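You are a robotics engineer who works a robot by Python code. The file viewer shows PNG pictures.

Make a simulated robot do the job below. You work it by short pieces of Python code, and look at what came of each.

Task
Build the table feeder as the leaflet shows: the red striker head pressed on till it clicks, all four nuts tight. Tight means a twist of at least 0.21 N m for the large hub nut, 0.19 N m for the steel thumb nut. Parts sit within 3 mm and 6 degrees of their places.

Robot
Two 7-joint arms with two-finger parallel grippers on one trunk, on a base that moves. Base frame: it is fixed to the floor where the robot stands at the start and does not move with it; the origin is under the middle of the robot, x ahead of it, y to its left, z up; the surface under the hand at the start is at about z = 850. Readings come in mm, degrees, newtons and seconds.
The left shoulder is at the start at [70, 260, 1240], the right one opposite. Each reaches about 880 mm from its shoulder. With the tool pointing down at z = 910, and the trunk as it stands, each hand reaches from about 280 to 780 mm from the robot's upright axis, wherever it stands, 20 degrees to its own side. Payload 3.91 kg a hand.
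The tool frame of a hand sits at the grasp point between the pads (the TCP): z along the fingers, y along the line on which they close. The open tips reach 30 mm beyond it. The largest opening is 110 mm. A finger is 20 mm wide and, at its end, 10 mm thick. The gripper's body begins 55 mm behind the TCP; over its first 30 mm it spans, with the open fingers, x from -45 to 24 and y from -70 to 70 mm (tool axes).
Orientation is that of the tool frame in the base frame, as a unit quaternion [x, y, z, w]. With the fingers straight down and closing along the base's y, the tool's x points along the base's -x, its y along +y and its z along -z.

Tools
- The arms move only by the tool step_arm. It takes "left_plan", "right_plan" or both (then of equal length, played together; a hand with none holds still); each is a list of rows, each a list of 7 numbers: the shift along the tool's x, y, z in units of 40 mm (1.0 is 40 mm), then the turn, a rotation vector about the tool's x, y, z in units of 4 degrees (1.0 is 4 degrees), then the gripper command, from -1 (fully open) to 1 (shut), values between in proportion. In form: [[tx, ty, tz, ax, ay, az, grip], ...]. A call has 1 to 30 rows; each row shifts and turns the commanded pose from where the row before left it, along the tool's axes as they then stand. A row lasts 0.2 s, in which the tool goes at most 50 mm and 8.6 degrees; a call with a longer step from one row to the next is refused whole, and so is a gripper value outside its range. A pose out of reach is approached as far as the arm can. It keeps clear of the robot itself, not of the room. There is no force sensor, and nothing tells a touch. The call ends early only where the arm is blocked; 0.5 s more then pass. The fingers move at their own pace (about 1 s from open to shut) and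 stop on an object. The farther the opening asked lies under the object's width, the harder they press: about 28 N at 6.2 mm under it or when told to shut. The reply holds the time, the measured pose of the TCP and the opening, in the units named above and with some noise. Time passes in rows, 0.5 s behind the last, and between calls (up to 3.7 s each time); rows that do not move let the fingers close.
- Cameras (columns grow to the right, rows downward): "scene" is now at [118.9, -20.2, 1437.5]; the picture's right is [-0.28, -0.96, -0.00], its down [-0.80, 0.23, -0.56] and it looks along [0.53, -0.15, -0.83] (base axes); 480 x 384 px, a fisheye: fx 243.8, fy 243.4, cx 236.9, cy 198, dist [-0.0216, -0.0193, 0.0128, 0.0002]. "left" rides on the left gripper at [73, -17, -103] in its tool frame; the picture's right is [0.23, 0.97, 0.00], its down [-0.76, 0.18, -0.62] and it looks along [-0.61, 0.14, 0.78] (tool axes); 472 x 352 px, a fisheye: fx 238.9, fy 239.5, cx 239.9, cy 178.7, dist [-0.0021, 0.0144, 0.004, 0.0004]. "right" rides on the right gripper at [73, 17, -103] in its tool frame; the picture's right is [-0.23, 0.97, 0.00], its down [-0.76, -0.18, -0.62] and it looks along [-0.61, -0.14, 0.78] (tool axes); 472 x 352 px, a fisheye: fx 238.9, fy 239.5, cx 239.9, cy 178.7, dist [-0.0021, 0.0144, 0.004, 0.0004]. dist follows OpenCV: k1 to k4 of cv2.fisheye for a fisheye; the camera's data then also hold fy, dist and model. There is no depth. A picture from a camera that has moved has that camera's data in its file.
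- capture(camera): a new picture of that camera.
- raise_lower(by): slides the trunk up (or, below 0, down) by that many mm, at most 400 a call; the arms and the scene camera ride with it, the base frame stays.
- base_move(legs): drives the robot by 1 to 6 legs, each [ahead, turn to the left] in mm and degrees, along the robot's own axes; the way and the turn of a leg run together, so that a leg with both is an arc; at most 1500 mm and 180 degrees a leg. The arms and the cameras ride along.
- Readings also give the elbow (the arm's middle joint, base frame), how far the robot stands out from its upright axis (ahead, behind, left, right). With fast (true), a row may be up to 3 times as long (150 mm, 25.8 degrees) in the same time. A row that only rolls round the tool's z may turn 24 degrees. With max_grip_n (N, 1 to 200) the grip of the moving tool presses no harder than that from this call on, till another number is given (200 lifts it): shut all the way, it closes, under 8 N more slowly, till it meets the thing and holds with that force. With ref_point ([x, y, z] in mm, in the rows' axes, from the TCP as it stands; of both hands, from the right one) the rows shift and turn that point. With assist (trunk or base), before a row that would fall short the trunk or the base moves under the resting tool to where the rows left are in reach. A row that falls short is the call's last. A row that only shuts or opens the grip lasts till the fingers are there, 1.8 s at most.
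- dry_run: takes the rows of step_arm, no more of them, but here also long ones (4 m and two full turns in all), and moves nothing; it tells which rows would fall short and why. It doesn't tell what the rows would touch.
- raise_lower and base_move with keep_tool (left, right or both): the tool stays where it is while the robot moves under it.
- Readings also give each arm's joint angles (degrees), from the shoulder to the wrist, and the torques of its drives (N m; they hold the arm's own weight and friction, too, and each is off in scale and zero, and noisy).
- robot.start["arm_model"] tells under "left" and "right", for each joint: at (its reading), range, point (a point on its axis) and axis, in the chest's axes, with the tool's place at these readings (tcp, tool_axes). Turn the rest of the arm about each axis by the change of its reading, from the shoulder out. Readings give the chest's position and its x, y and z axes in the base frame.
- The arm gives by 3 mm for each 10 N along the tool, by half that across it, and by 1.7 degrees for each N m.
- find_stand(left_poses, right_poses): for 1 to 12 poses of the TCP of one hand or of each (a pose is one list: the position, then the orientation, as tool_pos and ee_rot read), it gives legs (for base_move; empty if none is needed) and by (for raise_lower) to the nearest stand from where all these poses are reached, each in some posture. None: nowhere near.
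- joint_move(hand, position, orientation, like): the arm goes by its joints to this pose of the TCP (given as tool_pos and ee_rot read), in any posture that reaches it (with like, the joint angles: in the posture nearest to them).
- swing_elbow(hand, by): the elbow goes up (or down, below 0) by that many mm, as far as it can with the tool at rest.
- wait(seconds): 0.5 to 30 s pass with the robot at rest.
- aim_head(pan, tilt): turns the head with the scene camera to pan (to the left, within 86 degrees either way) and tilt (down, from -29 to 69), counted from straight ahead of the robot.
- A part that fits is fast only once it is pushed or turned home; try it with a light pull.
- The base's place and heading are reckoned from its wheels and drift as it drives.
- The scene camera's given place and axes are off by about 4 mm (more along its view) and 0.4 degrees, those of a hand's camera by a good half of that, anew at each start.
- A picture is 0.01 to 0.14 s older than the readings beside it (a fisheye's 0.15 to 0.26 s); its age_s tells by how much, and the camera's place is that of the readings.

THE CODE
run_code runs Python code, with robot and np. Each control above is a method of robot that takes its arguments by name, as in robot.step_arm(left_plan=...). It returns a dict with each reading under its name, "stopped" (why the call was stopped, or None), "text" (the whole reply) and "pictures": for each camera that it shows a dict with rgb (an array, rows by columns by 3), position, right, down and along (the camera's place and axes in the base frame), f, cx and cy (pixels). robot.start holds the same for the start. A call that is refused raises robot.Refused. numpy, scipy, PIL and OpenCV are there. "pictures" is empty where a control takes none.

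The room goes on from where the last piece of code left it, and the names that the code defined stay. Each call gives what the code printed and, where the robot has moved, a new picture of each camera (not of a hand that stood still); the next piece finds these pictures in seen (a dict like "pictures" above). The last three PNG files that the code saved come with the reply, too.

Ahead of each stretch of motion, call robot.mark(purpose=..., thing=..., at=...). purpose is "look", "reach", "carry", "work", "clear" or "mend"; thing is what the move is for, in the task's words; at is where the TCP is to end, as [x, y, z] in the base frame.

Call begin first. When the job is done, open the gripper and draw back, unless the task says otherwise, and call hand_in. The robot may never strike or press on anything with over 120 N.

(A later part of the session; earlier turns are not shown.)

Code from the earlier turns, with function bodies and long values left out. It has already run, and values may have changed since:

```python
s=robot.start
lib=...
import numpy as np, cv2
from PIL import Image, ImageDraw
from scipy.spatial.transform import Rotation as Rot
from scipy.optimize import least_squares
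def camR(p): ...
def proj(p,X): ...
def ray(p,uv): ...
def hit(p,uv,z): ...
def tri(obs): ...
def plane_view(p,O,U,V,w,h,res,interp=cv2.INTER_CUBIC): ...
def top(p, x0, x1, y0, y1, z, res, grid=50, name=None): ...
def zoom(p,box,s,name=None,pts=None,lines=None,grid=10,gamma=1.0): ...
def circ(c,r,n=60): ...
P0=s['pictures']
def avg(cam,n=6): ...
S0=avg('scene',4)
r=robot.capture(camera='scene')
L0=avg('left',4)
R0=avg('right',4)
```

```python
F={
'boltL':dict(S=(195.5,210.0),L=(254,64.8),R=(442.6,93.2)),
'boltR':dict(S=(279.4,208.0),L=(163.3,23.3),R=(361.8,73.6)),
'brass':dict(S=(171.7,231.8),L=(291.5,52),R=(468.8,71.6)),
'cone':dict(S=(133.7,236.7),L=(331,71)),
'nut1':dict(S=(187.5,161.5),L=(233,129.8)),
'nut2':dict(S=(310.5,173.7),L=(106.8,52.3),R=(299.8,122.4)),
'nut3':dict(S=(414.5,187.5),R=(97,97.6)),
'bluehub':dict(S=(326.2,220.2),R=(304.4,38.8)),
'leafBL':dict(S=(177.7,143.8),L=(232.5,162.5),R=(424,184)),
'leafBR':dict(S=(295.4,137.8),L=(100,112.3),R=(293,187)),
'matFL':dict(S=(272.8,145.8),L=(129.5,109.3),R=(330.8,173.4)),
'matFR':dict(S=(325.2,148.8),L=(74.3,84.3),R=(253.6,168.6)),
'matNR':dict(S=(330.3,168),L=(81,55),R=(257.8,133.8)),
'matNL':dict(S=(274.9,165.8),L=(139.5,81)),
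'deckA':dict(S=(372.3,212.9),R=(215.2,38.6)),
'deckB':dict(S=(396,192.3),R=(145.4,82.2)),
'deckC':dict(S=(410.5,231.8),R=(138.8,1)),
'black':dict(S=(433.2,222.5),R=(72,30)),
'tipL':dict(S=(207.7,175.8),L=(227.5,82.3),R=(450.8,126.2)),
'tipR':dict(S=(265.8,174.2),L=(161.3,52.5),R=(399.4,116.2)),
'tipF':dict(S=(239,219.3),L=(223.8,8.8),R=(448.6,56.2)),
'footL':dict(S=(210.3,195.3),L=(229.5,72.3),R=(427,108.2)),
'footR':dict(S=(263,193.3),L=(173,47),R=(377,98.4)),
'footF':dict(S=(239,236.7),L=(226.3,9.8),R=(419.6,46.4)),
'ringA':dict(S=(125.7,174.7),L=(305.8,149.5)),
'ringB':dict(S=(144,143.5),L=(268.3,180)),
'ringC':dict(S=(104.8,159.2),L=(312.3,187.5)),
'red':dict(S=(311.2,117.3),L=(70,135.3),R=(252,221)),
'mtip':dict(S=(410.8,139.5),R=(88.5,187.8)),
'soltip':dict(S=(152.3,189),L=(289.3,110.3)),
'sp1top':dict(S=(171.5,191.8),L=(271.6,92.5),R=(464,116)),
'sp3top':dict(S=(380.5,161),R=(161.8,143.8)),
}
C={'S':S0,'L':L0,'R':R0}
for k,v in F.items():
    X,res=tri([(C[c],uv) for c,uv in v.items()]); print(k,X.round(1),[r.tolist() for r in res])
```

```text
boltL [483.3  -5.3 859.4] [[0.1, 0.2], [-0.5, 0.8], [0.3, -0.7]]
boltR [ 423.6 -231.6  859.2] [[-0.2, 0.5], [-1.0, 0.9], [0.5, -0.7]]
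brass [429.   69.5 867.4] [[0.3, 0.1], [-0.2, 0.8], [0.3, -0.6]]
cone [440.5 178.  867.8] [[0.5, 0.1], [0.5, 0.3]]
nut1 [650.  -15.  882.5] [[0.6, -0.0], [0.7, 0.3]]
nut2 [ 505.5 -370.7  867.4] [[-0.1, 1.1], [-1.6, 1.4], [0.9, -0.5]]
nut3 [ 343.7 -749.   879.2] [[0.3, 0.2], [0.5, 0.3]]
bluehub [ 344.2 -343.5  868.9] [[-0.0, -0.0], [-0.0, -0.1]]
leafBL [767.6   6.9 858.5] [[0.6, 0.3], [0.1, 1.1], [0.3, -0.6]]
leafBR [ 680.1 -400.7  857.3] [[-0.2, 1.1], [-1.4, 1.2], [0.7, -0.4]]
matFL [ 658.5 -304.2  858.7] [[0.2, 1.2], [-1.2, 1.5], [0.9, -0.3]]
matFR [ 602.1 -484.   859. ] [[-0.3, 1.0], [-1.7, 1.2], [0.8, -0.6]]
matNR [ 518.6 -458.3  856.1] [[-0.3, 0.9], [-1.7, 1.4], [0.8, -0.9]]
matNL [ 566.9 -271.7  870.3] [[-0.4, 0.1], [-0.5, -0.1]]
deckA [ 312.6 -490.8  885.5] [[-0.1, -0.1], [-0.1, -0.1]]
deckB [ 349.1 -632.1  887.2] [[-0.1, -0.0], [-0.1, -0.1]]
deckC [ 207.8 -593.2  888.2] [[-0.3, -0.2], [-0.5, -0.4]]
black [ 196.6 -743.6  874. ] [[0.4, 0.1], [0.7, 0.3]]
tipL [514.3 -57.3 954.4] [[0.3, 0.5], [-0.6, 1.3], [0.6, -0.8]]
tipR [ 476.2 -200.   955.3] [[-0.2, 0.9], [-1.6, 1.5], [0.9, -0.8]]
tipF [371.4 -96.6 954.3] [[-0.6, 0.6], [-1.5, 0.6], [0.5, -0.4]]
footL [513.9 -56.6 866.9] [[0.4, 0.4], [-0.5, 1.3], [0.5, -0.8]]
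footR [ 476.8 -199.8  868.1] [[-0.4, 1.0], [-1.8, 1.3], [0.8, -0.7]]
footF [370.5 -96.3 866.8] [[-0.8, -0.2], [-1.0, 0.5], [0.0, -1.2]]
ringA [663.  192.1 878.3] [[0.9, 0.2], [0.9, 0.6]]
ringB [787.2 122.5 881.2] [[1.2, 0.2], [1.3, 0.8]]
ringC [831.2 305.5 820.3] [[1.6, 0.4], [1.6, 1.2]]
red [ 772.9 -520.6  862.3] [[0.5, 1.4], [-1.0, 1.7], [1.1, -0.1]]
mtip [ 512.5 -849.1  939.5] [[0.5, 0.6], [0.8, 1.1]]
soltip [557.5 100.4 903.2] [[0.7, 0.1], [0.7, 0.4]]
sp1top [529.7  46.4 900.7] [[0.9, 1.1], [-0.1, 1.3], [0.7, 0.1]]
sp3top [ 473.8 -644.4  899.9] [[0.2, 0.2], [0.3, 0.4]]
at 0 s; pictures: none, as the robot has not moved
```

```python
BL=np.array([769.5,7.5,854]); BR=np.array([681.5,-402,854])
U=(BR-BL)/np.linalg.norm(BR-BL); Fw=np.cross([0,0,1],U); print(U,Fw)
def f(x):
    V=np.cos(x[0])*Fw+np.sin(x[0])*np.array([0,0,1])
    return np.r_[proj(S0,BL+V*x[1])-[171.3,60],proj(S0,BR+V*x[1])-[295.5,56]]
o=least_squares(f,[1,297]); print(np.degrees(o.x[0]),o.x[1],o.fun)
LV=np.cos(o.x[0])*Fw+np.sin(o.x[0])*np.array([0,0,1]); LN=np.cross(U,LV); LU=U; LH=o.x[1]; print(LV,LN)
lib2=r'''
AM=robot.start['arm_model']
def fk(hand,q,chest=None):
    m=AM[hand]; R=np.eye(3); t=np.zeros(3); pts=[]; axs=[]
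    for i in range(7):
        a=np.array(m['axis'][i]); a=a/np.linalg.norm(a); p=np.array(m['point'][i])
        pts.append(R@p+t); axs.append(R@a)
        Ri=Rot.from_rotvec(a*np.radians(q[i]-m['at'][i])).as_matrix()
        t=t+R@(p-Ri@p); R=R@Ri
    P=R@np.array(m['tcp'])+t; T=R@np.array(m['tool_axes']).T
    pts=np.array(pts); axs=np.array(axs)
    if chest is not None:
        c,A=chest; P=A@P+c; T=A@T; pts=pts@A.T+c; axs=axs@A.T
    return P,T,pts,axs
def chest_of(r): return np.array(r['chest position']),np.array(r['chest axes']).T
def Rdown(yaw=0,pitch=0,roll=0):
    # yaw: about base z; pitch>0 swings the fingers toward the hand's forward (tool -x)
    return (Rot.from_euler('z',yaw,degrees=True)*Rot.from_euler('y',-pitch,degrees=True)*Rot.from_euler('x',roll,degrees=True)*Rot.from_quat([0,1,0,0])).as_matrix()
def yaw_of(R): return np.degrees(np.arctan2(-R[0,1],R[1,1]))
def meas(r,h): return np.array(r[h+'_tool_pos'],float),Rot.from_quat(r[h+'_ee_rot']).as_matrix()
def g_of(w): return float(np.clip(1-2*w/110.,-1,1))
def dense(p0,R0,w0,wps):
    # wps: list of dict(p,R,w,b,v): b = blend radius at this point, v = mm per row on the way to it
    P=[np.array(p0,float)];Rs=[R0];W=[w0];B=[0];V=[None]
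    for w in wps:
        P.append(np.array(w.get('p',P[-1]),float));Rs.append(w.get('R',Rs[-1]));W.append(w.get('w',W[-1]));B.append(w.get('b',40));V.append(w.get('v',46))
    n=len(P)-1; Ls=[np.linalg.norm(P[i+1]-P[i]) for i in range(n)]
    rv=[Rot.from_matrix(Rs[i].T@Rs[i+1]).as_rotvec() for i in range(n)]
    h=[0]*(n+1)
    for i in range(1,n): h[i]=min(B[i],Ls[i-1]*(0.5 if i>1 else .8),Ls[i]*(0.5 if i<n-1 else .8))
    out=[]
    for s in np.linspace(0,n,n*300+1):
        i=min(int(s),n-1); u=s-i; p=P[i]+(P[i+1]-P[i])*u
        for j,d in((i,u*Ls[i]),(i+1,-(1-u)*Ls[i])):
            if 0<j<n and h[j]>1e-6 and abs(d)<h[j]:
                a=P[j]-(P[j]-P[j-1])/Ls[j-1]*h[j]; c=P[j]+(P[j+1]-P[j])/Ls[j]*h[j]; t=(d/h[j]+1)/2
                p=(1-t)**2*a+2*t*(1-t)*P[j]+t*t*c
        out.append((p,Rs[i]@Rot.from_rotvec(rv[i]*u).as_matrix(),W[i]+(W[i+1]-W[i])*u,V[i+1]))
    return out
def plan(p0,R0,w0,wps,wmax=8.0,acc=16.,n=None):
    D=dense(p0,R0,w0,wps); P=np.array([d[0] for d in D]); RR=Rot.from_matrix(np.array([d[1] for d in D]))
    dl=np.linalg.norm(np.diff(P,axis=0),axis=1); da=np.degrees((RR[:-1].inv()*RR[1:]).magnitude())
    ds=np.maximum(np.maximum(dl,da*46/wmax),1e-6)
    vm=np.array([min(46,d[3]*ds[i]/max(dl[i],1e-9)) for i,d in enumerate(D[1:])])
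    v=np.r_[3,vm]; v[-1]=min(v[-1],3); v[0]=min(v[0],vm[0])
    for i in range(1,len(v)): v[i]=min(v[i],np.sqrt(v[i-1]**2+2*acc*ds[i-1]))
    for i in range(len(v)-2,-1,-1): v[i]=min(v[i],np.sqrt(v[i+1]**2+2*acc*ds[i]))
    T=np.r_[0,np.cumsum(ds/((v[1:]+v[:-1])/2))]; N=max(1,int(np.ceil(T[-1])),n or 0)
    idx=np.interp(np.arange(1,N+1)/N*T[-1],T,np.arange(len(T)))
    res=[]
    for x in idx:
        i=min(int(x),len(D)-2); u=x-i
        res.append((P[i]+(P[i+1]-P[i])*u,(RR[i]*Rot.from_rotvec((RR[i].inv()*RR[i+1]).as_rotvec()*u)).as_matrix(),D[i][2]+(D[i+1][2]-D[i][2])*u))
    return res
def rows_of(p0,R0,poses):
    rows=[];p=p0;R=R0
    for q,Q,w in poses:
        rows.append([float(x) for x in np.r_[R.T@(q-p)/40,np.degrees(Rot.from_matrix(R.T@Q).as_rotvec())/4,g_of(w)]]); p,R=q,Q
    return rows
def show(r,hs=('left','right')):
    print('t',r.get('time_s'),'stopped',r.get('stopped'),'chest',r.get('chest position'))
    for h in hs:
        if h+'_tool_pos' not in r: continue
        p,R=meas(r,h); e=np.degrees(Rot.from_matrix(R@CMD[h][1].T).as_rotvec())
        print(h,p,'err',(p-CMD[h][0]).round(1),e.round(2),'yaw %.1f'%yaw_of(R),'w',r[h+'_width'],'\n   q',r[h+'_joint angles'],'tq',r[h+'_joint torques'],'elb',r[h+'_elbow'])
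def play(poses,dry=False,quiet=False,**kw):
    # poses: dict hand-> list of (p,R,w)
    global LAST
    N=max(len(v) for v in poses.values())
    poses={h:list(v)+[v[-1]]*(N-len(v)) for h,v in poses.items()}
    rows={h:rows_of(CMD[h][0],CMD[h][1],v) for h,v in poses.items()}
    if dry:
        st=int(np.ceil(N/30)); 
        if st>1: rows={h:rows_of(CMD[h][0],CMD[h][1],v[::-1][::st][::-1]) for h,v in poses.items()}
        r=robot.dry_run(**{h+'_plan':v for h,v in rows.items()}); print(N,'rows:',r['text']); return r
    k=int(np.ceil(N/30)); sz=int(np.ceil(N/k))
    for a in range(0,N,sz):
        r=robot.step_arm(**{h+'_plan':v[a:a+sz] for h,v in rows.items()},**kw); LAST=r; LOG.append({k:v for k,v in r.items() if k!='pictures'})
        for h,v in poses.items(): CMD[h]=list(v[min(a+sz,N)-1])
        if r['stopped']:
            print('STOPPED',r['text'])
            for h in poses: CMD[h][0],CMD[h][1]=meas(r,h)
            break
    if not quiet: show(r,list(poses))
    return r
def go(h,wps,dry=False,wmax=8.0,quiet=False,**kw):
    if isinstance(wps,dict): wps=[wps]
    return play({h:plan(*CMD[h],wps,wmax=wmax)},dry=dry,quiet=quiet,**kw)
def go2(lw,rw,dry=False,**kw):
    return play({'left':plan(*CMD['left'],lw),'right':plan(*CMD['right'],rw)},dry=dry,**kw)
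def grip(h,w,quiet=False,**kw):
    return play({h:[(CMD[h][0],CMD[h][1],w)]},quiet=quiet,**kw)
def mark(purpose,thing,at): robot.mark(purpose=purpose,thing=thing,at=[float(x) for x in at])
'''
open('lib2.py','w').write(lib2); exec(lib2)
CMD={h:[*meas(s,h),110.] for h in('left','right')}; LOG=[]; LAST=s
CAM={}
for h,p in(('left',L0),('right',R0)):
    tp,tR=meas(s,h); CAM[h]=(tR.T@(p['position']-tp),tR.T@camR(p)); print(h,CAM[h][0].round(2),CAM[h][1].round(4))
    print(fk(h,s[h+'_joint angles'],chest_of(s))[0])
def vcam(h,p,R):
    o=dict(L0); o['position']=np.array(p)+R@CAM[h][0]; M=R@CAM[h][1]; o['right'],o['down'],o['along']=M.T; return o
```

```text
[-0.21009972 -0.97767996  0.        ] [ 0.97767996 -0.21009972  0.        ]
60.47219219807517 304.46959162024706 [ 0.21033885 -0.14817891  0.14444513  0.13716976]
[ 0.48184558 -0.10354679  0.8701166 ] [-0.85069557  0.18281126  0.49284592]
left [  74.33  -15.35 -102.6 ] [[ 0.2252 -0.7636 -0.6052]
 [ 0.9743  0.1755  0.141 ]
 [-0.0014 -0.6214  0.7835]]
[ 455.42363656  -44.94772799 1321.2845792 ]
right [  72.7    17.1  -102.23] [[-0.2284 -0.7611 -0.6072]
 [ 0.9736 -0.1796 -0.141 ]
 [-0.0018 -0.6233  0.782 ]]
[ 360.68272797 -460.19412727 1191.18341735]
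at 0 s; pictures: none, as the robot has not moved
```

```python
mk=Image.new('L',(472,352),255); d=ImageDraw.Draw(mk)
d.polygon([(52,210),(65,185),(76,171),(85,171),(146,107),(159,109),(158,136),(130,186),(324,206),(313,166),(323,145),(332,146),(355,175),(385,220),(472,300),(472,352),(0,352),(0,300)],fill=0)
def lookpose(u,v,dist,pitch=44,yaw=-12):
    c=BL+LU*u+LV*v+LN*dist; R=Rdown(yaw,pitch); return c-R@CAM['left'][0],R
ims=[]
for (u,v,dist) in[(210,185,200),(210,60,190)]:
    p,R=lookpose(u,v,dist); vc=vcam('left',p,R); vc['rgb']=np.array(mk)
    m=plane_view(vc,BL+LV*LH,LU,-LV,420,LH,0.7); im=plane_view(S0,BL+LV*LH,LU,-LV,420,LH,0.7)
    ims.append((im*(0.3+0.7*m[...,None]/255)).astype(np.uint8))
    tips=[p+R@np.array(x) for x in[(0,60,30),(0,-60,30),(-45,70,-55),(-45,-70,-55)]]
    print(p.round(),[round((t-BL)@LN) for t in tips],vc['position'].round())
    go('left',dict(p=p,R=R),dry=True)
Image.fromarray(np.hstack(ims)).save('a.png')
```

```text
[ 770. -191. 1091.] [52, 52, 121, 120] [ 644. -180. 1114.]
21 rows: left hand would fall short: row 4, 5, 6, 7, 8, 9, 10, 11, 12, 13, 14, 15, 16, 17, 18, 19, 20 (row 4: the arm would meet the robot's body; short by 12.0 mm and 1.0 degrees; no clear posture reaches the last pose from here; it does with the base 200.0 mm ahead and 0.0 to the left; with assist the robot looks for a place from which the rows are in reach)
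[ 718. -180.  978.] [42, 42, 111, 110] [ 593. -169. 1000.]
13 rows: left hand would fall short: row 4, 5, 6, 7, 8 (row 4: the arm would meet the robot's body; short by 28.0 mm and 3.0 degrees; no clear posture reaches the last pose from here; it does with the base 100.0 mm ahead and 0.0 to the left; it does with the tool turned by [-19.0, -18.0, -15.0] degrees about the base axes; with assist the robot looks for a place from which the rows are in reach)
at 0 s; pictures: scene, a.png
```

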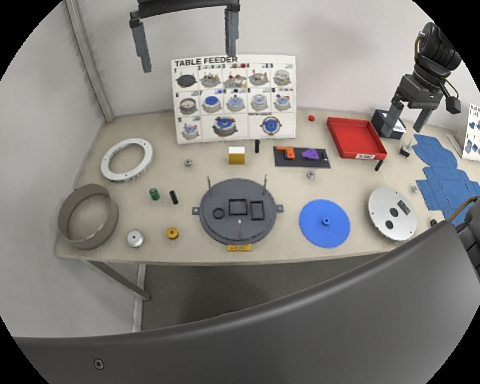

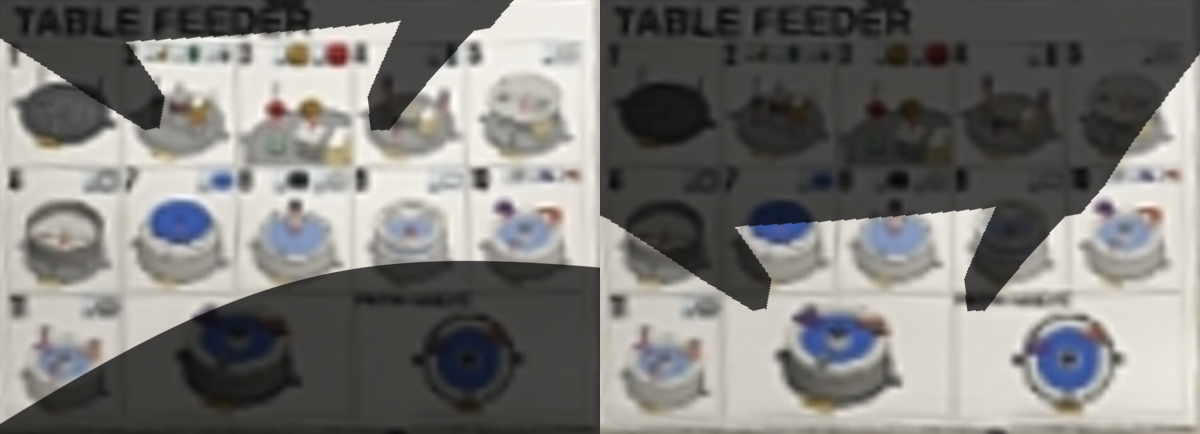

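```python
lib3=r'''
def ik(h,p,R,q0,chest,wq=1e-3,marg=2):
    lo,hi=np.array(AM[h]['range']).T; lo=lo+marg; hi=hi-marg
    q=np.clip(np.array(q0,float),lo,hi)
    for it in range(80):
        P,T,pts,ax=fk(h,q,chest)
        e=np.r_[(p-P)/300,Rot.from_matrix(R@T.T).as_rotvec()]
        if np.linalg.norm(e)<3e-4: break
        J=np.vstack([np.cross(ax,P-pts).T/300,ax.T])
        n=np.linalg.norm(e); e=e*min(1,0.5/n)
        act=np.ones(7)
        for k in range(3):
            Ja=J*act; dq=np.degrees(Ja.T@np.linalg.solve(Ja@Ja.T+1e-3*np.eye(6),e))
            bad=((q+dq<lo)&(q<=lo+1e-6))|((q+dq>hi)&(q>=hi-1e-6))
            if not bad.any(): break
            act[bad]=0
        q=np.clip(q+dq,lo,hi)
    return q,np.linalg.norm(e)<2e-3
def margin(h,q):
    lo,hi=np.array(AM[h]['range']).T; return np.minimum(q-lo,hi-q).min()
def iks(h,p,R,chest,n=25,seed=0):
    rng=np.random.default_rng(seed); lo,hi=np.array(AM[h]['range']).T; out=[]
    for i in range(n):
        q0=rng.uniform(lo,hi); q0[0]=rng.uniform(-30,100); q0[1]=rng.uniform(0,110); q0[2]=rng.uniform(-90,90)
        q,ok=ik(h,np.array(p,float),R,q0,chest)
        if ok: out.append(q)
    return sorted(out,key=lambda q:-margin(h,q))
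def quat(R): return [float(x) for x in Rot.from_matrix(R).as_quat()]
'''
open('lib3.py','w').write(lib3); exec(lib3)
np.set_printoptions(suppress=True,linewidth=200)
ch=chest_of(s)
def rep(h,p,R,ch,k=3,name=''):
    sol=iks(h,p,R,ch); print(name,h,np.round(p),len(sol))
    for q in sol[:k]: print('    ',q.round(),'m %.0f'%margin(h,q),'elb',fk(h,q,ch)[2][3].round())
for yaw in(-90,-45,0,45):
    rep('left',[454,-118,920],Rdown(yaw),ch,2,yaw)
for yaw in(-45,0,45,90):
    rep('right',[454,-118,920],Rdown(yaw),ch,2,yaw)
rep('left',*lookpose(210,185,200),ch,name='look1')
rep('left',*lookpose(210,60,190),ch,name='look2')
rep('left',*lookpose(210,185,200,yaw=-30),ch,name='look1')
```

```text
-90 left [ 454 -118  920] 2
     [  91.  -19. -103.   72.  -77.    5.   92.] m 4 elb [ 419.  109. 1236.]
     [  99.  -21. -116.   76.  -63.   14.   99.] m 2 elb [ 412.   99. 1278.]
-45 left [ 454 -118  920] 1
     [  94.  -20. -109.   74.  -72.    9.  140.] m 3 elb [ 417.  106. 1254.]
0 left [ 454 -118  920] 0
45 left [ 454 -118  920] 5
     [  90.  -19. -103.   72.  -77.    4. -133.] m 4 elb [ 419.  109. 1236.]
     [  92.  -19. -105.   73.  -75.    6. -132.] m 4 elb [ 419.  108. 1242.]
-45 right [ 454 -118  920] 3
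     [ 105.   12. -125.  112.  -55.    2. -128.] m 22 elb [ 439. -312. 1318.]
     [  99.   15. -116.  112.  -65.   -0. -130.] m 19 elb [ 441. -330. 1286.]
0 right [ 454 -118  920] 4
     [ 114.    3. -142.  114.  -36.    5. -169.] m 3 elb [ 427. -263. 1371.]
     [ 114.    3. -141.  114.  -36.    5. -169.] m 3 elb [ 427. -263. 1371.]
45 right [ 454 -118  920] 1
     [ 110.    8. -134.  113.  -46.    4.  144.] m 13 elb [ 434. -289. 1347.]
90 right [ 454 -118  920] 4
     [ 103.   13. -122.  112.  -59.    1.   96.] m 25 elb [ 440. -319. 1307.]
     [  95.   17. -109.  111.  -72.   -2.   93.] m 12 elb [ 442. -340. 1261.]
look1 left [ 770. -191. 1091.] 0
look2 left [ 718. -180.  978.] 0
look1 left [ 760. -229. 1091.] 0
at 0 s; pictures: none, as the robot has not moved
```

```python
import time
# fast FK and an IK that also pushes the joints off their limits
def _prep(h):
    m=AM[h]; ax=np.array(m['axis'],float); ax/=np.linalg.norm(ax,axis=1)[:,None]
    K=np.array([[[0,-a[2],a[1]],[a[2],0,-a[0]],[-a[1],a[0],0]] for a in ax])
    return ax,np.array(m['point'],float),K,K@K,np.array(m['at']),np.array(m['tcp']),np.array(m['tool_axes']).T
PRE={h:_prep(h) for h in AM}
def fkb(h,Q):
    ax,pt,K,K2,at,tcp,T0=PRE[h]; n=len(Q); R=np.tile(np.eye(3),(n,1,1)); t=np.zeros((n,3)); pts=[];axs=[]
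    th=np.radians(Q-at)
    for i in range(7):
        pts.append(R@pt[i]+t); axs.append(R@ax[i])
        Ri=np.eye(3)+np.sin(th[:,i])[:,None,None]*K[i]+(1-np.cos(th[:,i]))[:,None,None]*K2[i]
        t=t+np.einsum('nij,nj->ni',R,pt[i]-Ri@pt[i]); R=R@Ri
    return R@tcp+t,R@T0,np.stack(pts,1),np.stack(axs,1)
def iks(h,p,R,chest,n=150,seed=0):
    c,A=chest; p=A.T@(np.array(p,float)-c); R=A.T@R
    rng=np.random.default_rng(seed); lo,hi=np.array(AM[h]['range']).T
    Q=rng.uniform(lo,hi,(n,7))
    for it in range(60):
        P,T,pts,ax=fkb(h,Q)
        e=np.c_[(p-P)/300,Rot.from_matrix(R@T.transpose(0,2,1)).as_rotvec()]; nr=np.linalg.norm(e,axis=1)
        J=np.concatenate([np.cross(ax,P[:,None]-pts)/300,ax],2).transpose(0,2,1)
        e=e*np.minimum(1,0.6/np.maximum(nr,1e-9))[:,None]; act=np.ones((n,7))
        for k in range(2):
            Ja=J*act[:,None]; dq=np.degrees(np.einsum('nji,nj->ni',Ja,np.linalg.solve(Ja@Ja.transpose(0,2,1)+1e-3*np.eye(6),e[...,None])[...,0]))
            bad=((dq<0)&(Q<=lo+1e-6))|((dq>0)&(Q>=hi-1e-6)); bad[:,6]=False; act[bad]=0
        Q=Q+dq; Q[:,6]=(Q[:,6]+180)%360-180; Q[:,:6]=np.clip(Q[:,:6],lo[:6],hi[:6])
    Q=Q[nr<2e-3]
    return sorted(Q,key=lambda q:-margin(h,q))
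def margin(h,q):
    lo,hi=np.array(AM[h]['range']).T; return np.minimum(q-lo,hi-q)[:6].min()
def stand(x,y,hd,z): return np.array([x,y,z],float),Rot.from_euler('z',hd,degrees=True).as_matrix()
t=time.time()
for st in[(0,0,0,1240),(0,0,-14.5,1240),(0,0,-14.5,1340),(0,0,-14.5,1140)]:
    print('STAND',st)
    for h in('left','right'):
        sol=iks(h,[454,-118,920],Rdown(st[2]),stand(*st),n=300); sol=sorted(sol,key=lambda q:q[2])
        for q in sol[::max(1,len(sol)//6)]: print('  ',h,q.round(),'m %.0f'%margin(h,q),'elb',fk(h,q,stand(*st))[2][3].round())
print(time.time()-t)
```

```text
STAND (0, 0, 0, 1240)
   left [ 103.  -23. -123.   78.  -54.   19. -166.] m 0 elb [ 403.   89. 1301.]
   left [ 103.  -23. -123.   78.  -54.   19. -166.] m 0 elb [ 403.   89. 1301.]
   left [ 103.  -23. -123.   78.  -54.   19. -166.] m 0 elb [ 403.   89. 1301.]
   left [ 103.  -23. -123.   78.  -54.   19. -166.] m 0 elb [ 403.   89. 1301.]
   left [ 101.  -22. -119.   77.  -60.   17. -169.] m 1 elb [ 408.   95. 1288.]
   left [  93.  -19. -107.   73.  -74.    8. -177.] m 4 elb [ 417.  107. 1248.]
   left [ 87. -18. -98.  70. -82.   0. 179.] m 2 elb [ 418.  111. 1219.]
   right [ 116.   -0. -147.  114.  -29.    6. -167.] m 0 elb [ 420. -242. 1385.]
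   right [ 115.    2. -143.  113.  -34.    6. -168.] m 4 elb [ 424. -256. 1376.]
   right [ 109.    9. -132.  113.  -47.    4. -172.] m 15 elb [ 434. -293. 1343.]
   right [ 104.   12. -123.  112.  -57.    2. -174.] m 24 elb [ 438. -316. 1312.]
   right [  93.   17. -106.  111.  -75.   -3. -177.] m 9 elb [ 440. -343. 1250.]
   right [  88.   18.  -98.  110.  -83.   -5. -179.] m 1 elb [ 438. -348. 1220.]
   right [  87.   18.  -97.  110.  -84.   -6. -179.] m 0 elb [ 438. -349. 1215.]
STAND (0, 0, -14.5, 1240)
   left [ 117.  -18. -147.   99.  -23.   17. -156.] m 0 elb [ 417.   25. 1379.]
   left [ 117.  -18. -147.   99.  -23.   17. -157.] m 0 elb [ 419.   26. 1378.]
   left [ 114.  -14. -140.   98.  -33.   16. -160.] m 7 elb [ 437.   45. 1364.]
   left [ 106.   -7. -127.   97.  -50.   12. -168.] m 16 elb [ 467.   76. 1325.]
   left [  98.   -3. -114.   95.  -65.    6. -173.] m 19 elb [ 484.   96. 1282.]
   left [  88.   -0.  -99.   91.  -82.   -2. -179.] m 2 elb [ 491.  110. 1223.]
   left [  86.    0.  -96.   91.  -84.   -4. -179.] m 0 elb [ 491.  111. 1214.]
   right [ 117.  -18. -147.   99.  -23.   17. -156.] m 0 elb [ 353. -225. 1379.]
   right [ 117.  -18. -147.   99.  -23.   17. -157.] m 0 elb [ 353. -225. 1379.]
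   right [ 115.  -15. -142.   99.  -29.   16. -159.] m 5 elb [ 358. -242. 1370.]
   right [ 109.   -9. -131.   97.  -44.   13. -165.] m 14 elb [ 369. -281. 1340.]
   right [  99.   -3. -115.   95.  -64.    7. -173.] m 20 elb [ 376. -318. 1284.]
   right [  90.   -0. -101.   92.  -79.   -1. -178.] m 5 elb [ 377. -334. 1233.]
   right [  87.    0.  -97.   91.  -83.   -3. -179.] m 1 elb [ 376. -336. 1216.]
STAND (0, 0, -14.5, 1340)
   left [ 100.  -17. -147.   89.  -30.   10. -163.] m 0 elb [ 446.   23. 1378.]
   left [  97.  -13. -140.   88.  -39.    8. -168.] m 7 elb [ 460.   42. 1361.]
   left [  82.   -3. -112.   83.  -68.   -6.  177.] m 16 elb [ 481.   96. 1276.]
   left [ 72.  -1. -94.  79. -83. -17. 170.] m 1 elb [ 472.  112. 1221.]
   left [  21.  -12.  -33.   91.    5. -115.   30.] m 0 elb [ 261.  103. 1008.]
   left [  20.  -13.  -30.   91.   -3. -115.   35.] m 0 elb [ 254.   97. 1008.]
   left [  20.  -14.  -28.   91.   -5. -115.   36.] m 0 elb [ 251.   94. 1008.]
   right [ 100.  -17. -147.   90.  -30.   10. -163.] m 0 elb [ 379. -237. 1379.]
   right [  96.  -12. -137.   88.  -41.    7. -169.] m 10 elb [ 382. -267. 1356.]
   right [  81.   -2. -111.   83.  -69.   -6.  176.] m 15 elb [ 373. -319. 1274.]
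   right [ 72.  -0. -94.  80. -83. -17. 170.] m 1 elb [ 358. -327. 1221.]
   right [  21.  -13.  -31.   91.    0. -115.   33.] m 0 elb [ 176. -212. 1007.]
   right [  20.  -13.  -31.   91.   -0. -115.   33.] m 0 elb [ 175. -211. 1007.]
   right [  20.  -13.  -31.   91.   -0. -115.   33.] m 0 elb [ 175. -211. 1007.]
STAND (0, 0, -14.5, 1140)
   left [ 133.  -18. -147.  103.  -15.   28. -152.] m 0 elb [ 370.   39. 1363.]
   left [ 131.  -16. -144.  103.  -19.   27. -154.] m 3 elb [ 379.   47. 1359.]
   left [ 128.  -12. -137.  103.  -30.   26. -158.] m 10 elb [ 403.   65. 1346.]
   left [ 122.   -7. -127.  101.  -45.   24. -163.] m 16 elb [ 432.   87. 1320.]
   left [ 108.   -1. -107.   98.  -71.   16. -171.] m 13 elb [ 475.  112. 1250.]
   left [ 102.    0.  -98.   97.  -81.   11. -174.] m 3 elb [ 485.  115. 1217.]
   left [ 100.    1.  -95.   96.  -84.   10. -175.] m 0 elb [ 487.  115. 1205.]
   right [ 133.  -17. -147.  103.  -15.   28. -152.] m 0 elb [ 305. -214. 1363.]
   right [ 131.  -15. -143.  103.  -21.   27. -155.] m 4 elb [ 311. -230. 1358.]
   right [ 125.   -9. -133.  102.  -37.   25. -160.] m 14 elb [ 328. -269. 1336.]
   right [ 118.   -4. -122.  101.  -51.   22. -165.] m 19 elb [ 343. -300. 1305.]
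   right [ 106.    0. -103.   98.  -75.   14. -172.] m 9 elb [ 364. -332. 1238.]
   right [ 102.    1.  -97.   97.  -81.   11. -174.] m 3 elb [ 369. -337. 1214.]
   right [ 100.    1.  -95.   96.  -84.   10. -175.] m 0 elb [ 370. -338. 1205.]
1.997117042541504
at 0 s; pictures: none, as the robot has not moved
```

```python
TH=-14.6
def Rtilt(yaw,az,tilt):
    # tool down with yaw, fingers then swung by tilt toward the azimuth az
    a=np.radians(az); ax=np.array([np.sin(a),-np.cos(a),0])
    return Rot.from_rotvec(ax*np.radians(tilt)).as_matrix()@Rdown(yaw)
def best(h,p,R,st,n=40):
    sol=[q for q in iks(h,p,R,st,n=n) if q[2]<-50]
    return round(margin(h,sol[0])) if sol else -1
keys=[('left','ctr',[454,-118,920],0),('left','ctrHi',[454,-118,1050],0),('left','rodF',[371,-96,960],0),('left','rodL',[514,-57,960],0),('left','ring',[700,150,880],0),('left','cone',[440,178,880],0),
('right','ctr',[454,-118,920],0),('right','ctrHi',[454,-118,1050],0),('right','rodF',[371,-96,960],0),('right','rodL',[514,-57,960],0),('right','red',[773,-521,885],0),('right','red20',[773,-521,885],20),('right','red35',[773,-521,885],35),('right','mot',[512,-849,900],0),('right','mot20',[512,-849,900],20),('right','blk',[197,-744,885],0),('right','sp2',[660,-245,900],0),('right','blue',[344,-343,890],0)]
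print(' '*28,[k[0][0]+k[1] for k in keys])
for (a,hd,z) in[(0,-14.6,1240),(0,-14.6,1140),(60,-14.6,1240),(60,-14.6,1140),(110,-14.6,1140),(150,-14.6,1140),(0,-7,1140),(60,-7,1140)]:
    st=stand(a*np.cos(np.radians(hd)),a*np.sin(np.radians(hd)),hd,z); row=[]
    for h,n,p,t in keys:
        sh=st[0]+st[1]@np.array([70,260 if h=='left' else -260,0]); az=np.degrees(np.arctan2(p[1]-sh[1],p[0]-sh[0]))
        row.append(best(h,p,Rtilt(180,az,t),st))
    print((a,hd,z),row)
r=robot.find_stand(right_poses=[[773,-521,885]+quat(Rdown(150)),[512,-849,900]+quat(Rdown(150)),[454,-118,920]+quat(Rdown(150))],left_poses=[[454,-118,920]+quat(Rdown(150))]); print(r['text'])
```

```text
['lctr', 'lctrHi', 'lrodF', 'lrodL', 'lring', 'lcone', 'rctr', 'rctrHi', 'rrodF', 'rrodL', 'rred', 'rred20', 'rred35', 'rmot', 'rmot20', 'rblk', 'rsp2', 'rblue']
(0, -14.6, 1240) [18, 13, 15, 11, 21, 15, 18, 21, 11, 9, -1, -1, -1, -1, -1, 16, -1, 18]
(0, -14.6, 1140) [8, 10, 17, 25, 16, 7, 20, 13, 7, 9, -1, -1, -1, -1, -1, 1, -1, 15]
(60, -14.6, 1240) [14, 19, 15, 9, 23, 4, 13, 9, 7, 11, -1, -1, 18, -1, 1, 14, 17, 1]
(60, -14.6, 1140) [14, 10, 17, 17, 15, -1, 15, 17, 11, 12, -1, -1, 31, -1, 7, -1, 17, 2]
(110, -14.6, 1140) [17, 18, 9, 21, 15, -1, 18, 16, 7, 12, -1, 24, 31, -1, 17, 12, 19, -1]
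(150, -14.6, 1140) [16, 19, 5, 13, 15, -1, 16, 19, 2, 11, -1, 27, 33, -1, 15, 26, 17, -1]
(0, -7, 1140) [11, 8, 15, 16, 16, 5, 11, 24, 7, 15, -1, -1, 10, -1, -1, 10, 15, 7]
(60, -7, 1140) [10, 15, 10, 12, 15, 2, 7, 17, 9, 19, -1, 15, 32, -1, 19, 27, 14, -1]
legs: [[0.0, -45.0], [212.1, 0.0], [0.0, 60.0]]
by: 0.0
at 0 s; pictures: scene
```

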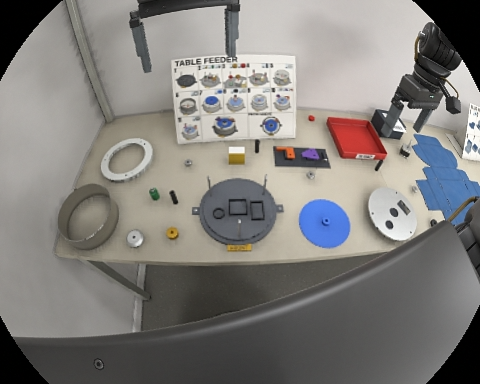

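```python
def sweep(h,p,R,chest,j3=np.arange(-144,-60,6.)):
    c,A=chest; p=A.T@(np.array(p,float)-c); R=A.T@R; n=len(j3)
    Q=np.tile([95,10,-110,80,-60,0,0.],(n,1)); Q[:,2]=j3
    P,T,_,_=fkb(h,Q); M=T.transpose(0,2,1)@R; a=np.degrees(np.arctan2(M[:,1,0]-M[:,0,1],M[:,0,0]+M[:,1,1]))
    Q[:,6]=a*(1 if h=='right' else -1)
    act=np.ones(7); act[2]=0
    for it in range(40):
        P,T,pts,ax=fkb(h,Q)
        e=np.c_[(p-P)/300,Rot.from_matrix(R@T.transpose(0,2,1)).as_rotvec()]; nr=np.linalg.norm(e,axis=1)
        if nr.max()<1e-3: break
        J=np.concatenate([np.cross(ax,P[:,None]-pts)/300,ax],2).transpose(0,2,1)*act
        e=e*np.minimum(1,0.4/np.maximum(nr,1e-9))[:,None]
        Q=Q+np.degrees(np.einsum('nji,nj->ni',J,np.linalg.solve(J@J.transpose(0,2,1)+1e-3*np.eye(6),e[...,None])[...,0]))
        Q[:,3]=np.maximum(Q[:,3],10); Q[:,6]=(Q[:,6]+180)%360-180
    return sorted(Q[nr<2e-3],key=lambda q:-margin(h,q))
def best(h,p,R,st):
    sol=sweep(h,p,R,st); return round(margin(h,sol[0])) if sol else -99
print(' '*20,[k[0][0]+k[1] for k in keys])
for (a,hd,z) in[(0,-14.6,1240),(60,-14.6,1240),(60,-14.6,1170),(60,-8,1240),(60,-8,1170),(100,-14.6,1240),(100,-14.6,1170),(100,-8,1170),(150,-14.6,1170),(200,-14.6,1170)]:
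    st=stand(a*np.cos(np.radians(TH)),a*np.sin(np.radians(TH)),hd,z); row=[]
    for h,n,p,t in keys:
        sh=st[0]+st[1]@np.array([70,260 if h=='left' else -260,0]); az=np.degrees(np.arctan2(p[1]-sh[1],p[0]-sh[0]))
        row.append(best(h,p,Rtilt(180,az,t),st))
    print((a,hd,z),row)
```

```text
['lctr', 'lctrHi', 'lrodF', 'lrodL', 'lring', 'lcone', 'rctr', 'rctrHi', 'rrodF', 'rrodL', 'rred', 'rred20', 'rred35', 'rmot', 'rmot20', 'rblk', 'rsp2', 'rblue']
(0, -14.6, 1240) [19, 21, 18, 24, 21, 15, 19, 21, 18, 9, -99, -99, -99, -99, -99, 18, -99, 21]
(60, -14.6, 1240) [20, 21, 16, 26, 21, 4, 20, 21, 16, 11, -99, -99, 23, -99, -99, 14, 17, 10]
(60, -14.6, 1170) [20, 23, 17, 27, 21, -3, 20, 23, 17, 11, -99, -99, 33, -99, 9, 0, 18, 4]
(60, -8, 1240) [13, 15, 11, 22, 21, 9, 24, 25, 13, 17, -99, -99, 43, -99, 22, 32, 21, 4]
(60, -8, 1170) [14, 17, 13, 23, 21, 3, 25, 26, 11, 18, -99, 9, 38, -99, 24, 15, 21, -2]
(100, -14.6, 1240) [18, 21, 12, 25, 21, -3, 18, 21, 12, 10, -99, 9, 42, -99, 31, 22, 21, 3]
(100, -14.6, 1170) [19, 23, 11, 23, 21, -10, 19, 23, 11, 12, -99, 21, 37, -99, 25, 6, 21, -4]
(100, -8, 1170) [13, 17, 11, 24, 21, -4, 19, 19, 6, 18, -99, 27, 36, -99, 23, 33, 21, -10]
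(150, -14.6, 1170) [16, 18, 5, 13, 21, -21, 16, 18, 5, 10, -99, 27, 35, -99, 23, 20, 22, -13]
(200, -14.6, 1170) [10, 11, 0, 5, 20, -99, 10, 11, 0, 8, 15, 27, 33, 10, 21, 30, 24, -23]
at 0 s; pictures: none, as the robot has not moved
```

```python
def lookpose2(u,v,dist,pitch=78,yaw=-12):
    c=BL+LU*u+LV*v+LN*dist; R=Rdown(yaw+180,-pitch); return c-R@CAM['left'][0],R
mark('look','leaflet',lookpose2(210,200,205)[0])
r=robot.base_move(legs=[[30,-14.6]]); print(r['text'])
def sync(r,hs=('left','right')):
    global LAST
    LAST=r; LOG.append({k:v for k,v in r.items() if k!='pictures'})
    for h in hs: CMD[h][0],CMD[h][1]=meas(r,h)
sync(r)
for i in range(4):
    q=robot.capture(camera='left'); print(q['pictures']['left']['position'],q['pictures']['left']['along'],q.keys())
```

```text
time_s: 1.7
left_tool_pos: [458.0, -163.4, 1320.8]
left_ee_rot: [0.126, 0.992, 0.0, -0.001]
left_width: 110.2
left_joint angles: [154.0, -12.4, -126.8, 78.0, -46.3, 71.0, -171.7]
left_joint torques: [11.73, 10.02, 1.14, -6.09, 0.02, 0.04, -0.17]
left_elbow: [310.1, 85.7, 1560.3]
right_tool_pos: [262.5, -541.2, 1190.1]
right_ee_rot: [0.128, 0.992, 0.0, -0.001]
right_width: 110.0
right_joint angles: [-7.1, 128.3, 19.0, 123.1, -74.1, 36.1, 137.4]
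right_joint torques: [9.29, 13.96, 7.27, -5.24, -0.27, 0.06, 0.38]
right_elbow: [16.2, -567.7, 1480.1]
trunk travel left (down, up): [-750.0, 190.0]
robot x, y, heading: [30.6, -3.8, -14.9]
stands out: [500.0, 284.0, 327.0, 636.0]
chest position: [28.7, -4.5, 1238.9]
chest axes: [[0.9675, -0.253, 0.0001], [0.253, 0.9675, 0.0007], [-0.0003, -0.0006, 1.0]]
head pan, tilt: [-16.1, 56.2]
[ 381.4 -162.3 1424.5] [ 0.6223 -0.0165 -0.7827] dict_keys(['stopped', 'text', 'taken', 'pictures'])
[ 381.4 -162.3 1424.5] [ 0.6223 -0.0165 -0.7827] dict_keys(['stopped', 'text', 'taken', 'pictures'])
[ 381.4 -162.3 1424.5] [ 0.6223 -0.0165 -0.7827] dict_keys(['stopped', 'text', 'taken', 'pictures'])
[ 381.4 -162.3 1424.5] [ 0.6223 -0.0165 -0.7827] dict_keys(['stopped', 'text', 'taken', 'pictures'])
at 2 s; pictures: scene, right, left
```

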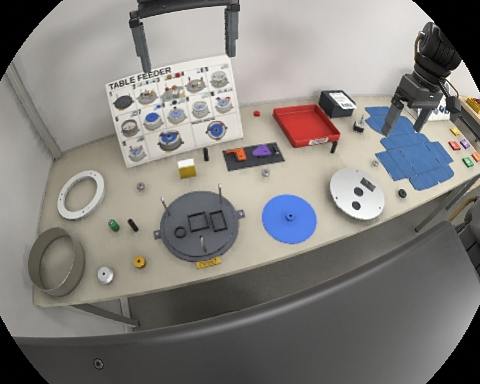

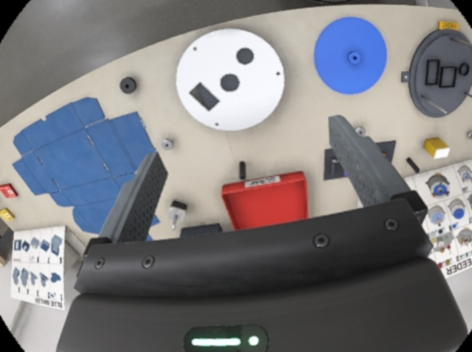

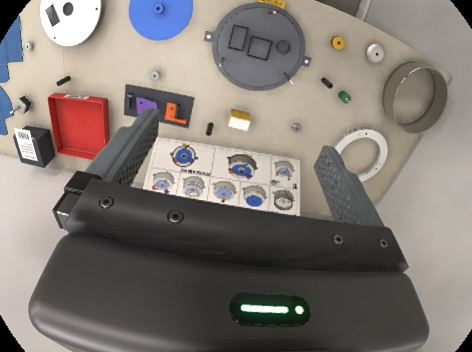

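```python
PICS={'S0':S0,'L0':L0,'R0':R0}
PICS['S1']=avg('scene',3);PICS['L1']=avg('left',3);PICS['R1']=avg('right',3)
ims=[]
LP=[lookpose2(225,215,200,78),lookpose2(270,120,185,62)]
for p,R in LP:
    vc=vcam('left',p,R); vc['rgb']=np.array(mk)
    m=plane_view(vc,BL+LV*LH,LU,-LV,420,LH,0.7); im=plane_view(S0,BL+LV*LH,LU,-LV,420,LH,0.7)
    ims.append((im*(0.3+0.7*m[...,None]/255)).astype(np.uint8))
    tips=[p+R@np.array(x) for x in[(0,60,30),(0,-60,30),(-45,70,-55),(-45,-70,-55)]]
    print(p.round(),[round((t-BL)@LN) for t in tips],[round(t[2]) for t in tips],vc['position'].round())
    print(sweep('left',p,R,chest_of(LAST))[0].round())
Image.fromarray(np.hstack(ims)).save('a.png')
wp=[dict(p=[560,-140,1200],R=Rtilt(75,-12,35),b=100),dict(p=LP[0][0],R=LP[0][1])]
go('left',wp,dry=True)
```

```text
[ 736. -231. 1046.] [51, 51, 119, 119] [1039, 1039, 1013, 1013] [ 656. -198. 1140.]
[ 74.   0. -96.  71.  12. -73. -95.]
[ 665. -262.  936.] [50, 51, 134, 134] [922, 922, 922, 922] [ 613. -235. 1050.]
[ 67.  -7. -90.  66. -20. -74. -69.]
40 rows: every row is in reach
at 2 s; pictures: scene, a.png
```

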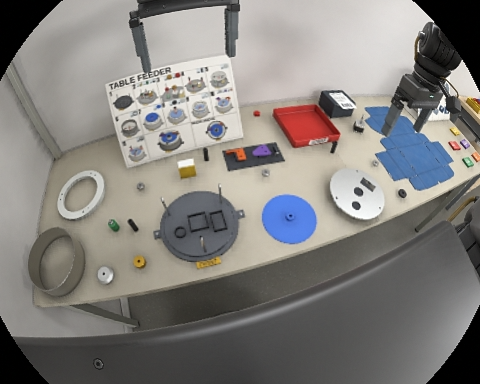

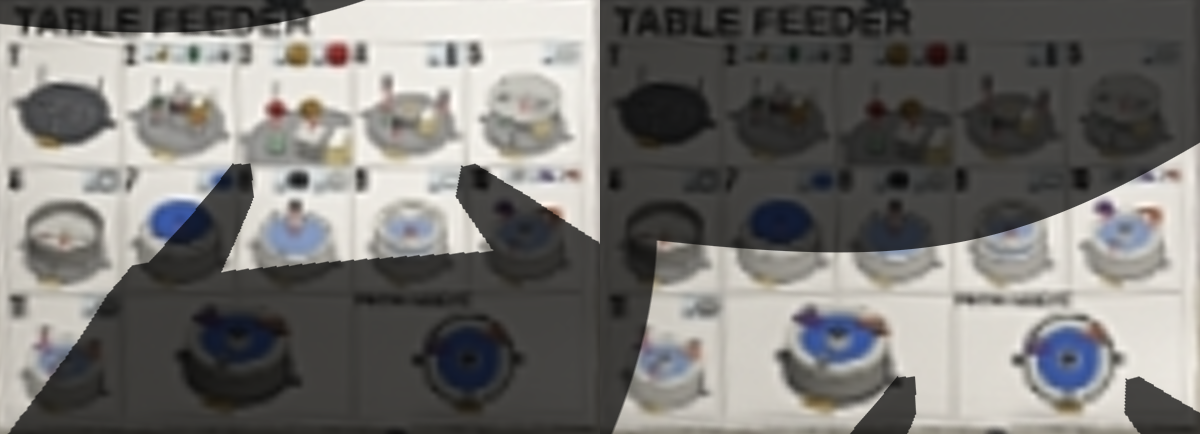

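```python
p1,R1=lookpose2(195,212,200,77)
Rc=CMD['left'][1]; rv=Rot.from_matrix(R1@Rc.T).as_rotvec(); 
if rv[2]<0: a=np.linalg.norm(rv); rv=-rv/a*(2*np.pi-a)
print(np.degrees(rv))
Rm=Rot.from_rotvec(rv*0.55).as_matrix()@Rc
wp=[dict(p=[575,-150,1170],R=Rm,b=100),dict(p=p1,R=R1)]
r=go('left',wp,dry=True)
if 'every row' in r['text']:
    mark('look','leaflet',p1); r=go('left',wp)
    PICS['L2']=avg('left',4)
    Image.fromarray(plane_view(PICS['L2'],BL+LV*LH,LU,-LV,420,LH*0.75,0.28)).save('a.png')
```

```text
[-110.11908796   25.92516951  142.48049317]
40 rows: every row is in reach
t 10.5 stopped None chest [29.1, -4.3, 1238.9]
left [ 739.9 -200.1 1041.5] err [ 1.1  0.8 -0. ] [0.31 0.03 0.37] yaw 168.4 w 110.2 
   q [81.5, 3.8, -101.0, 76.6, -15.9, -74.1, -63.4] tq [21.61, -1.84, 8.27, 0.92, 1.24, -0.48, -0.11] elb [520.5, 131.4, 1179.0]
at 11 s; pictures: scene, left, a.png
```

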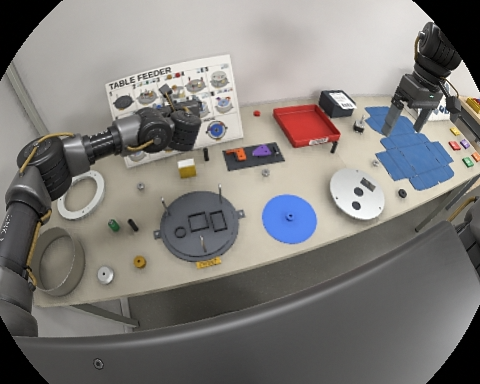

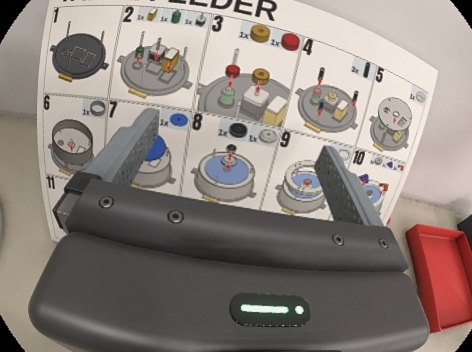

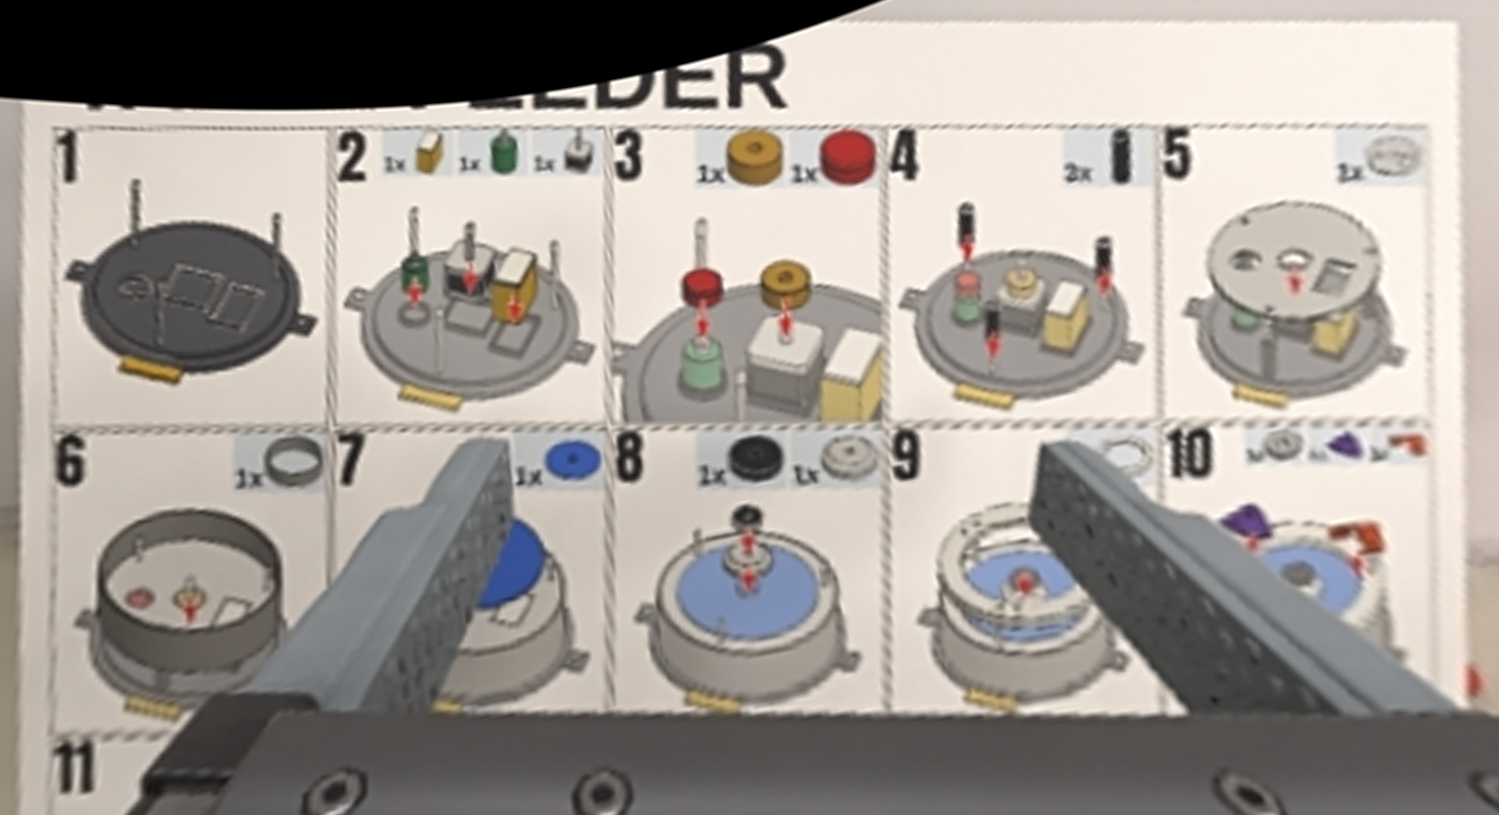

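```python
def leaf(p,u0,u1,t0,t1,res): return plane_view(p,BL+LV*(LH-t0)+LU*u0,LU,-LV,u1-u0,t1-t0,res,cv2.INTER_LANCZOS4)
Image.fromarray(leaf(PICS['L2'],90,255,33,122,0.11)).save('a.png')
Image.fromarray(leaf(PICS['L2'],245,405,33,122,0.11)).save('b.png')
ims=[]
for a in[(285,130,180,72),(300,125,170,75),(270,125,185,72),(310,135,175,72)]:
    p,R=lookpose2(*a)
    vc=vcam('left',p,R); vc['rgb']=np.array(mk)
    m=plane_view(vc,BL+LV*LH,LU,-LV,420,LH,0.7); im=plane_view(S0,BL+LV*LH,LU,-LV,420,LH,0.7)
    ims.append((im*(0.3+0.7*m[...,None]/255)).astype(np.uint8))
    tips=[p+R@np.array(x) for x in[(0,60,30),(0,-60,30),(-45,70,-55),(-45,-70,-55)]]
    print(p.round(),[round((t-BL)@LN) for t in tips],[round(t[2]) for t in tips],vc['position'].round())
    print(sweep('left',p,R,chest_of(LAST))[0].round())
Image.fromarray(np.vstack([np.hstack(ims[:2]),np.hstack(ims[2:])])).save('c.png')
```

```text
[ 689. -282.  953.] [35, 35, 109, 110] [944, 944, 928, 928] [ 619. -252. 1056.]
[  64.  -11.  -96.   57.   19.  -70. -101.]
[ 697. -299.  948.] [23, 23, 94, 94] [940, 940, 919, 919] [ 622. -268. 1047.]
[  66.  -15. -102.   48.   12.  -67.  -89.]
[ 685. -266.  952.] [40, 40, 114, 115] [942, 942, 926, 926] [ 616. -236. 1054.]
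[  70.   -7. -102.   64.   -1.  -74.  -76.]
[ 690. -308.  955.] [30, 30, 104, 105] [946, 946, 930, 930] [ 621. -278. 1058.]
[ 65. -16. -96.  49.  13. -67. -95.]
at 11 s; pictures: a.png, b.png, c.png
```

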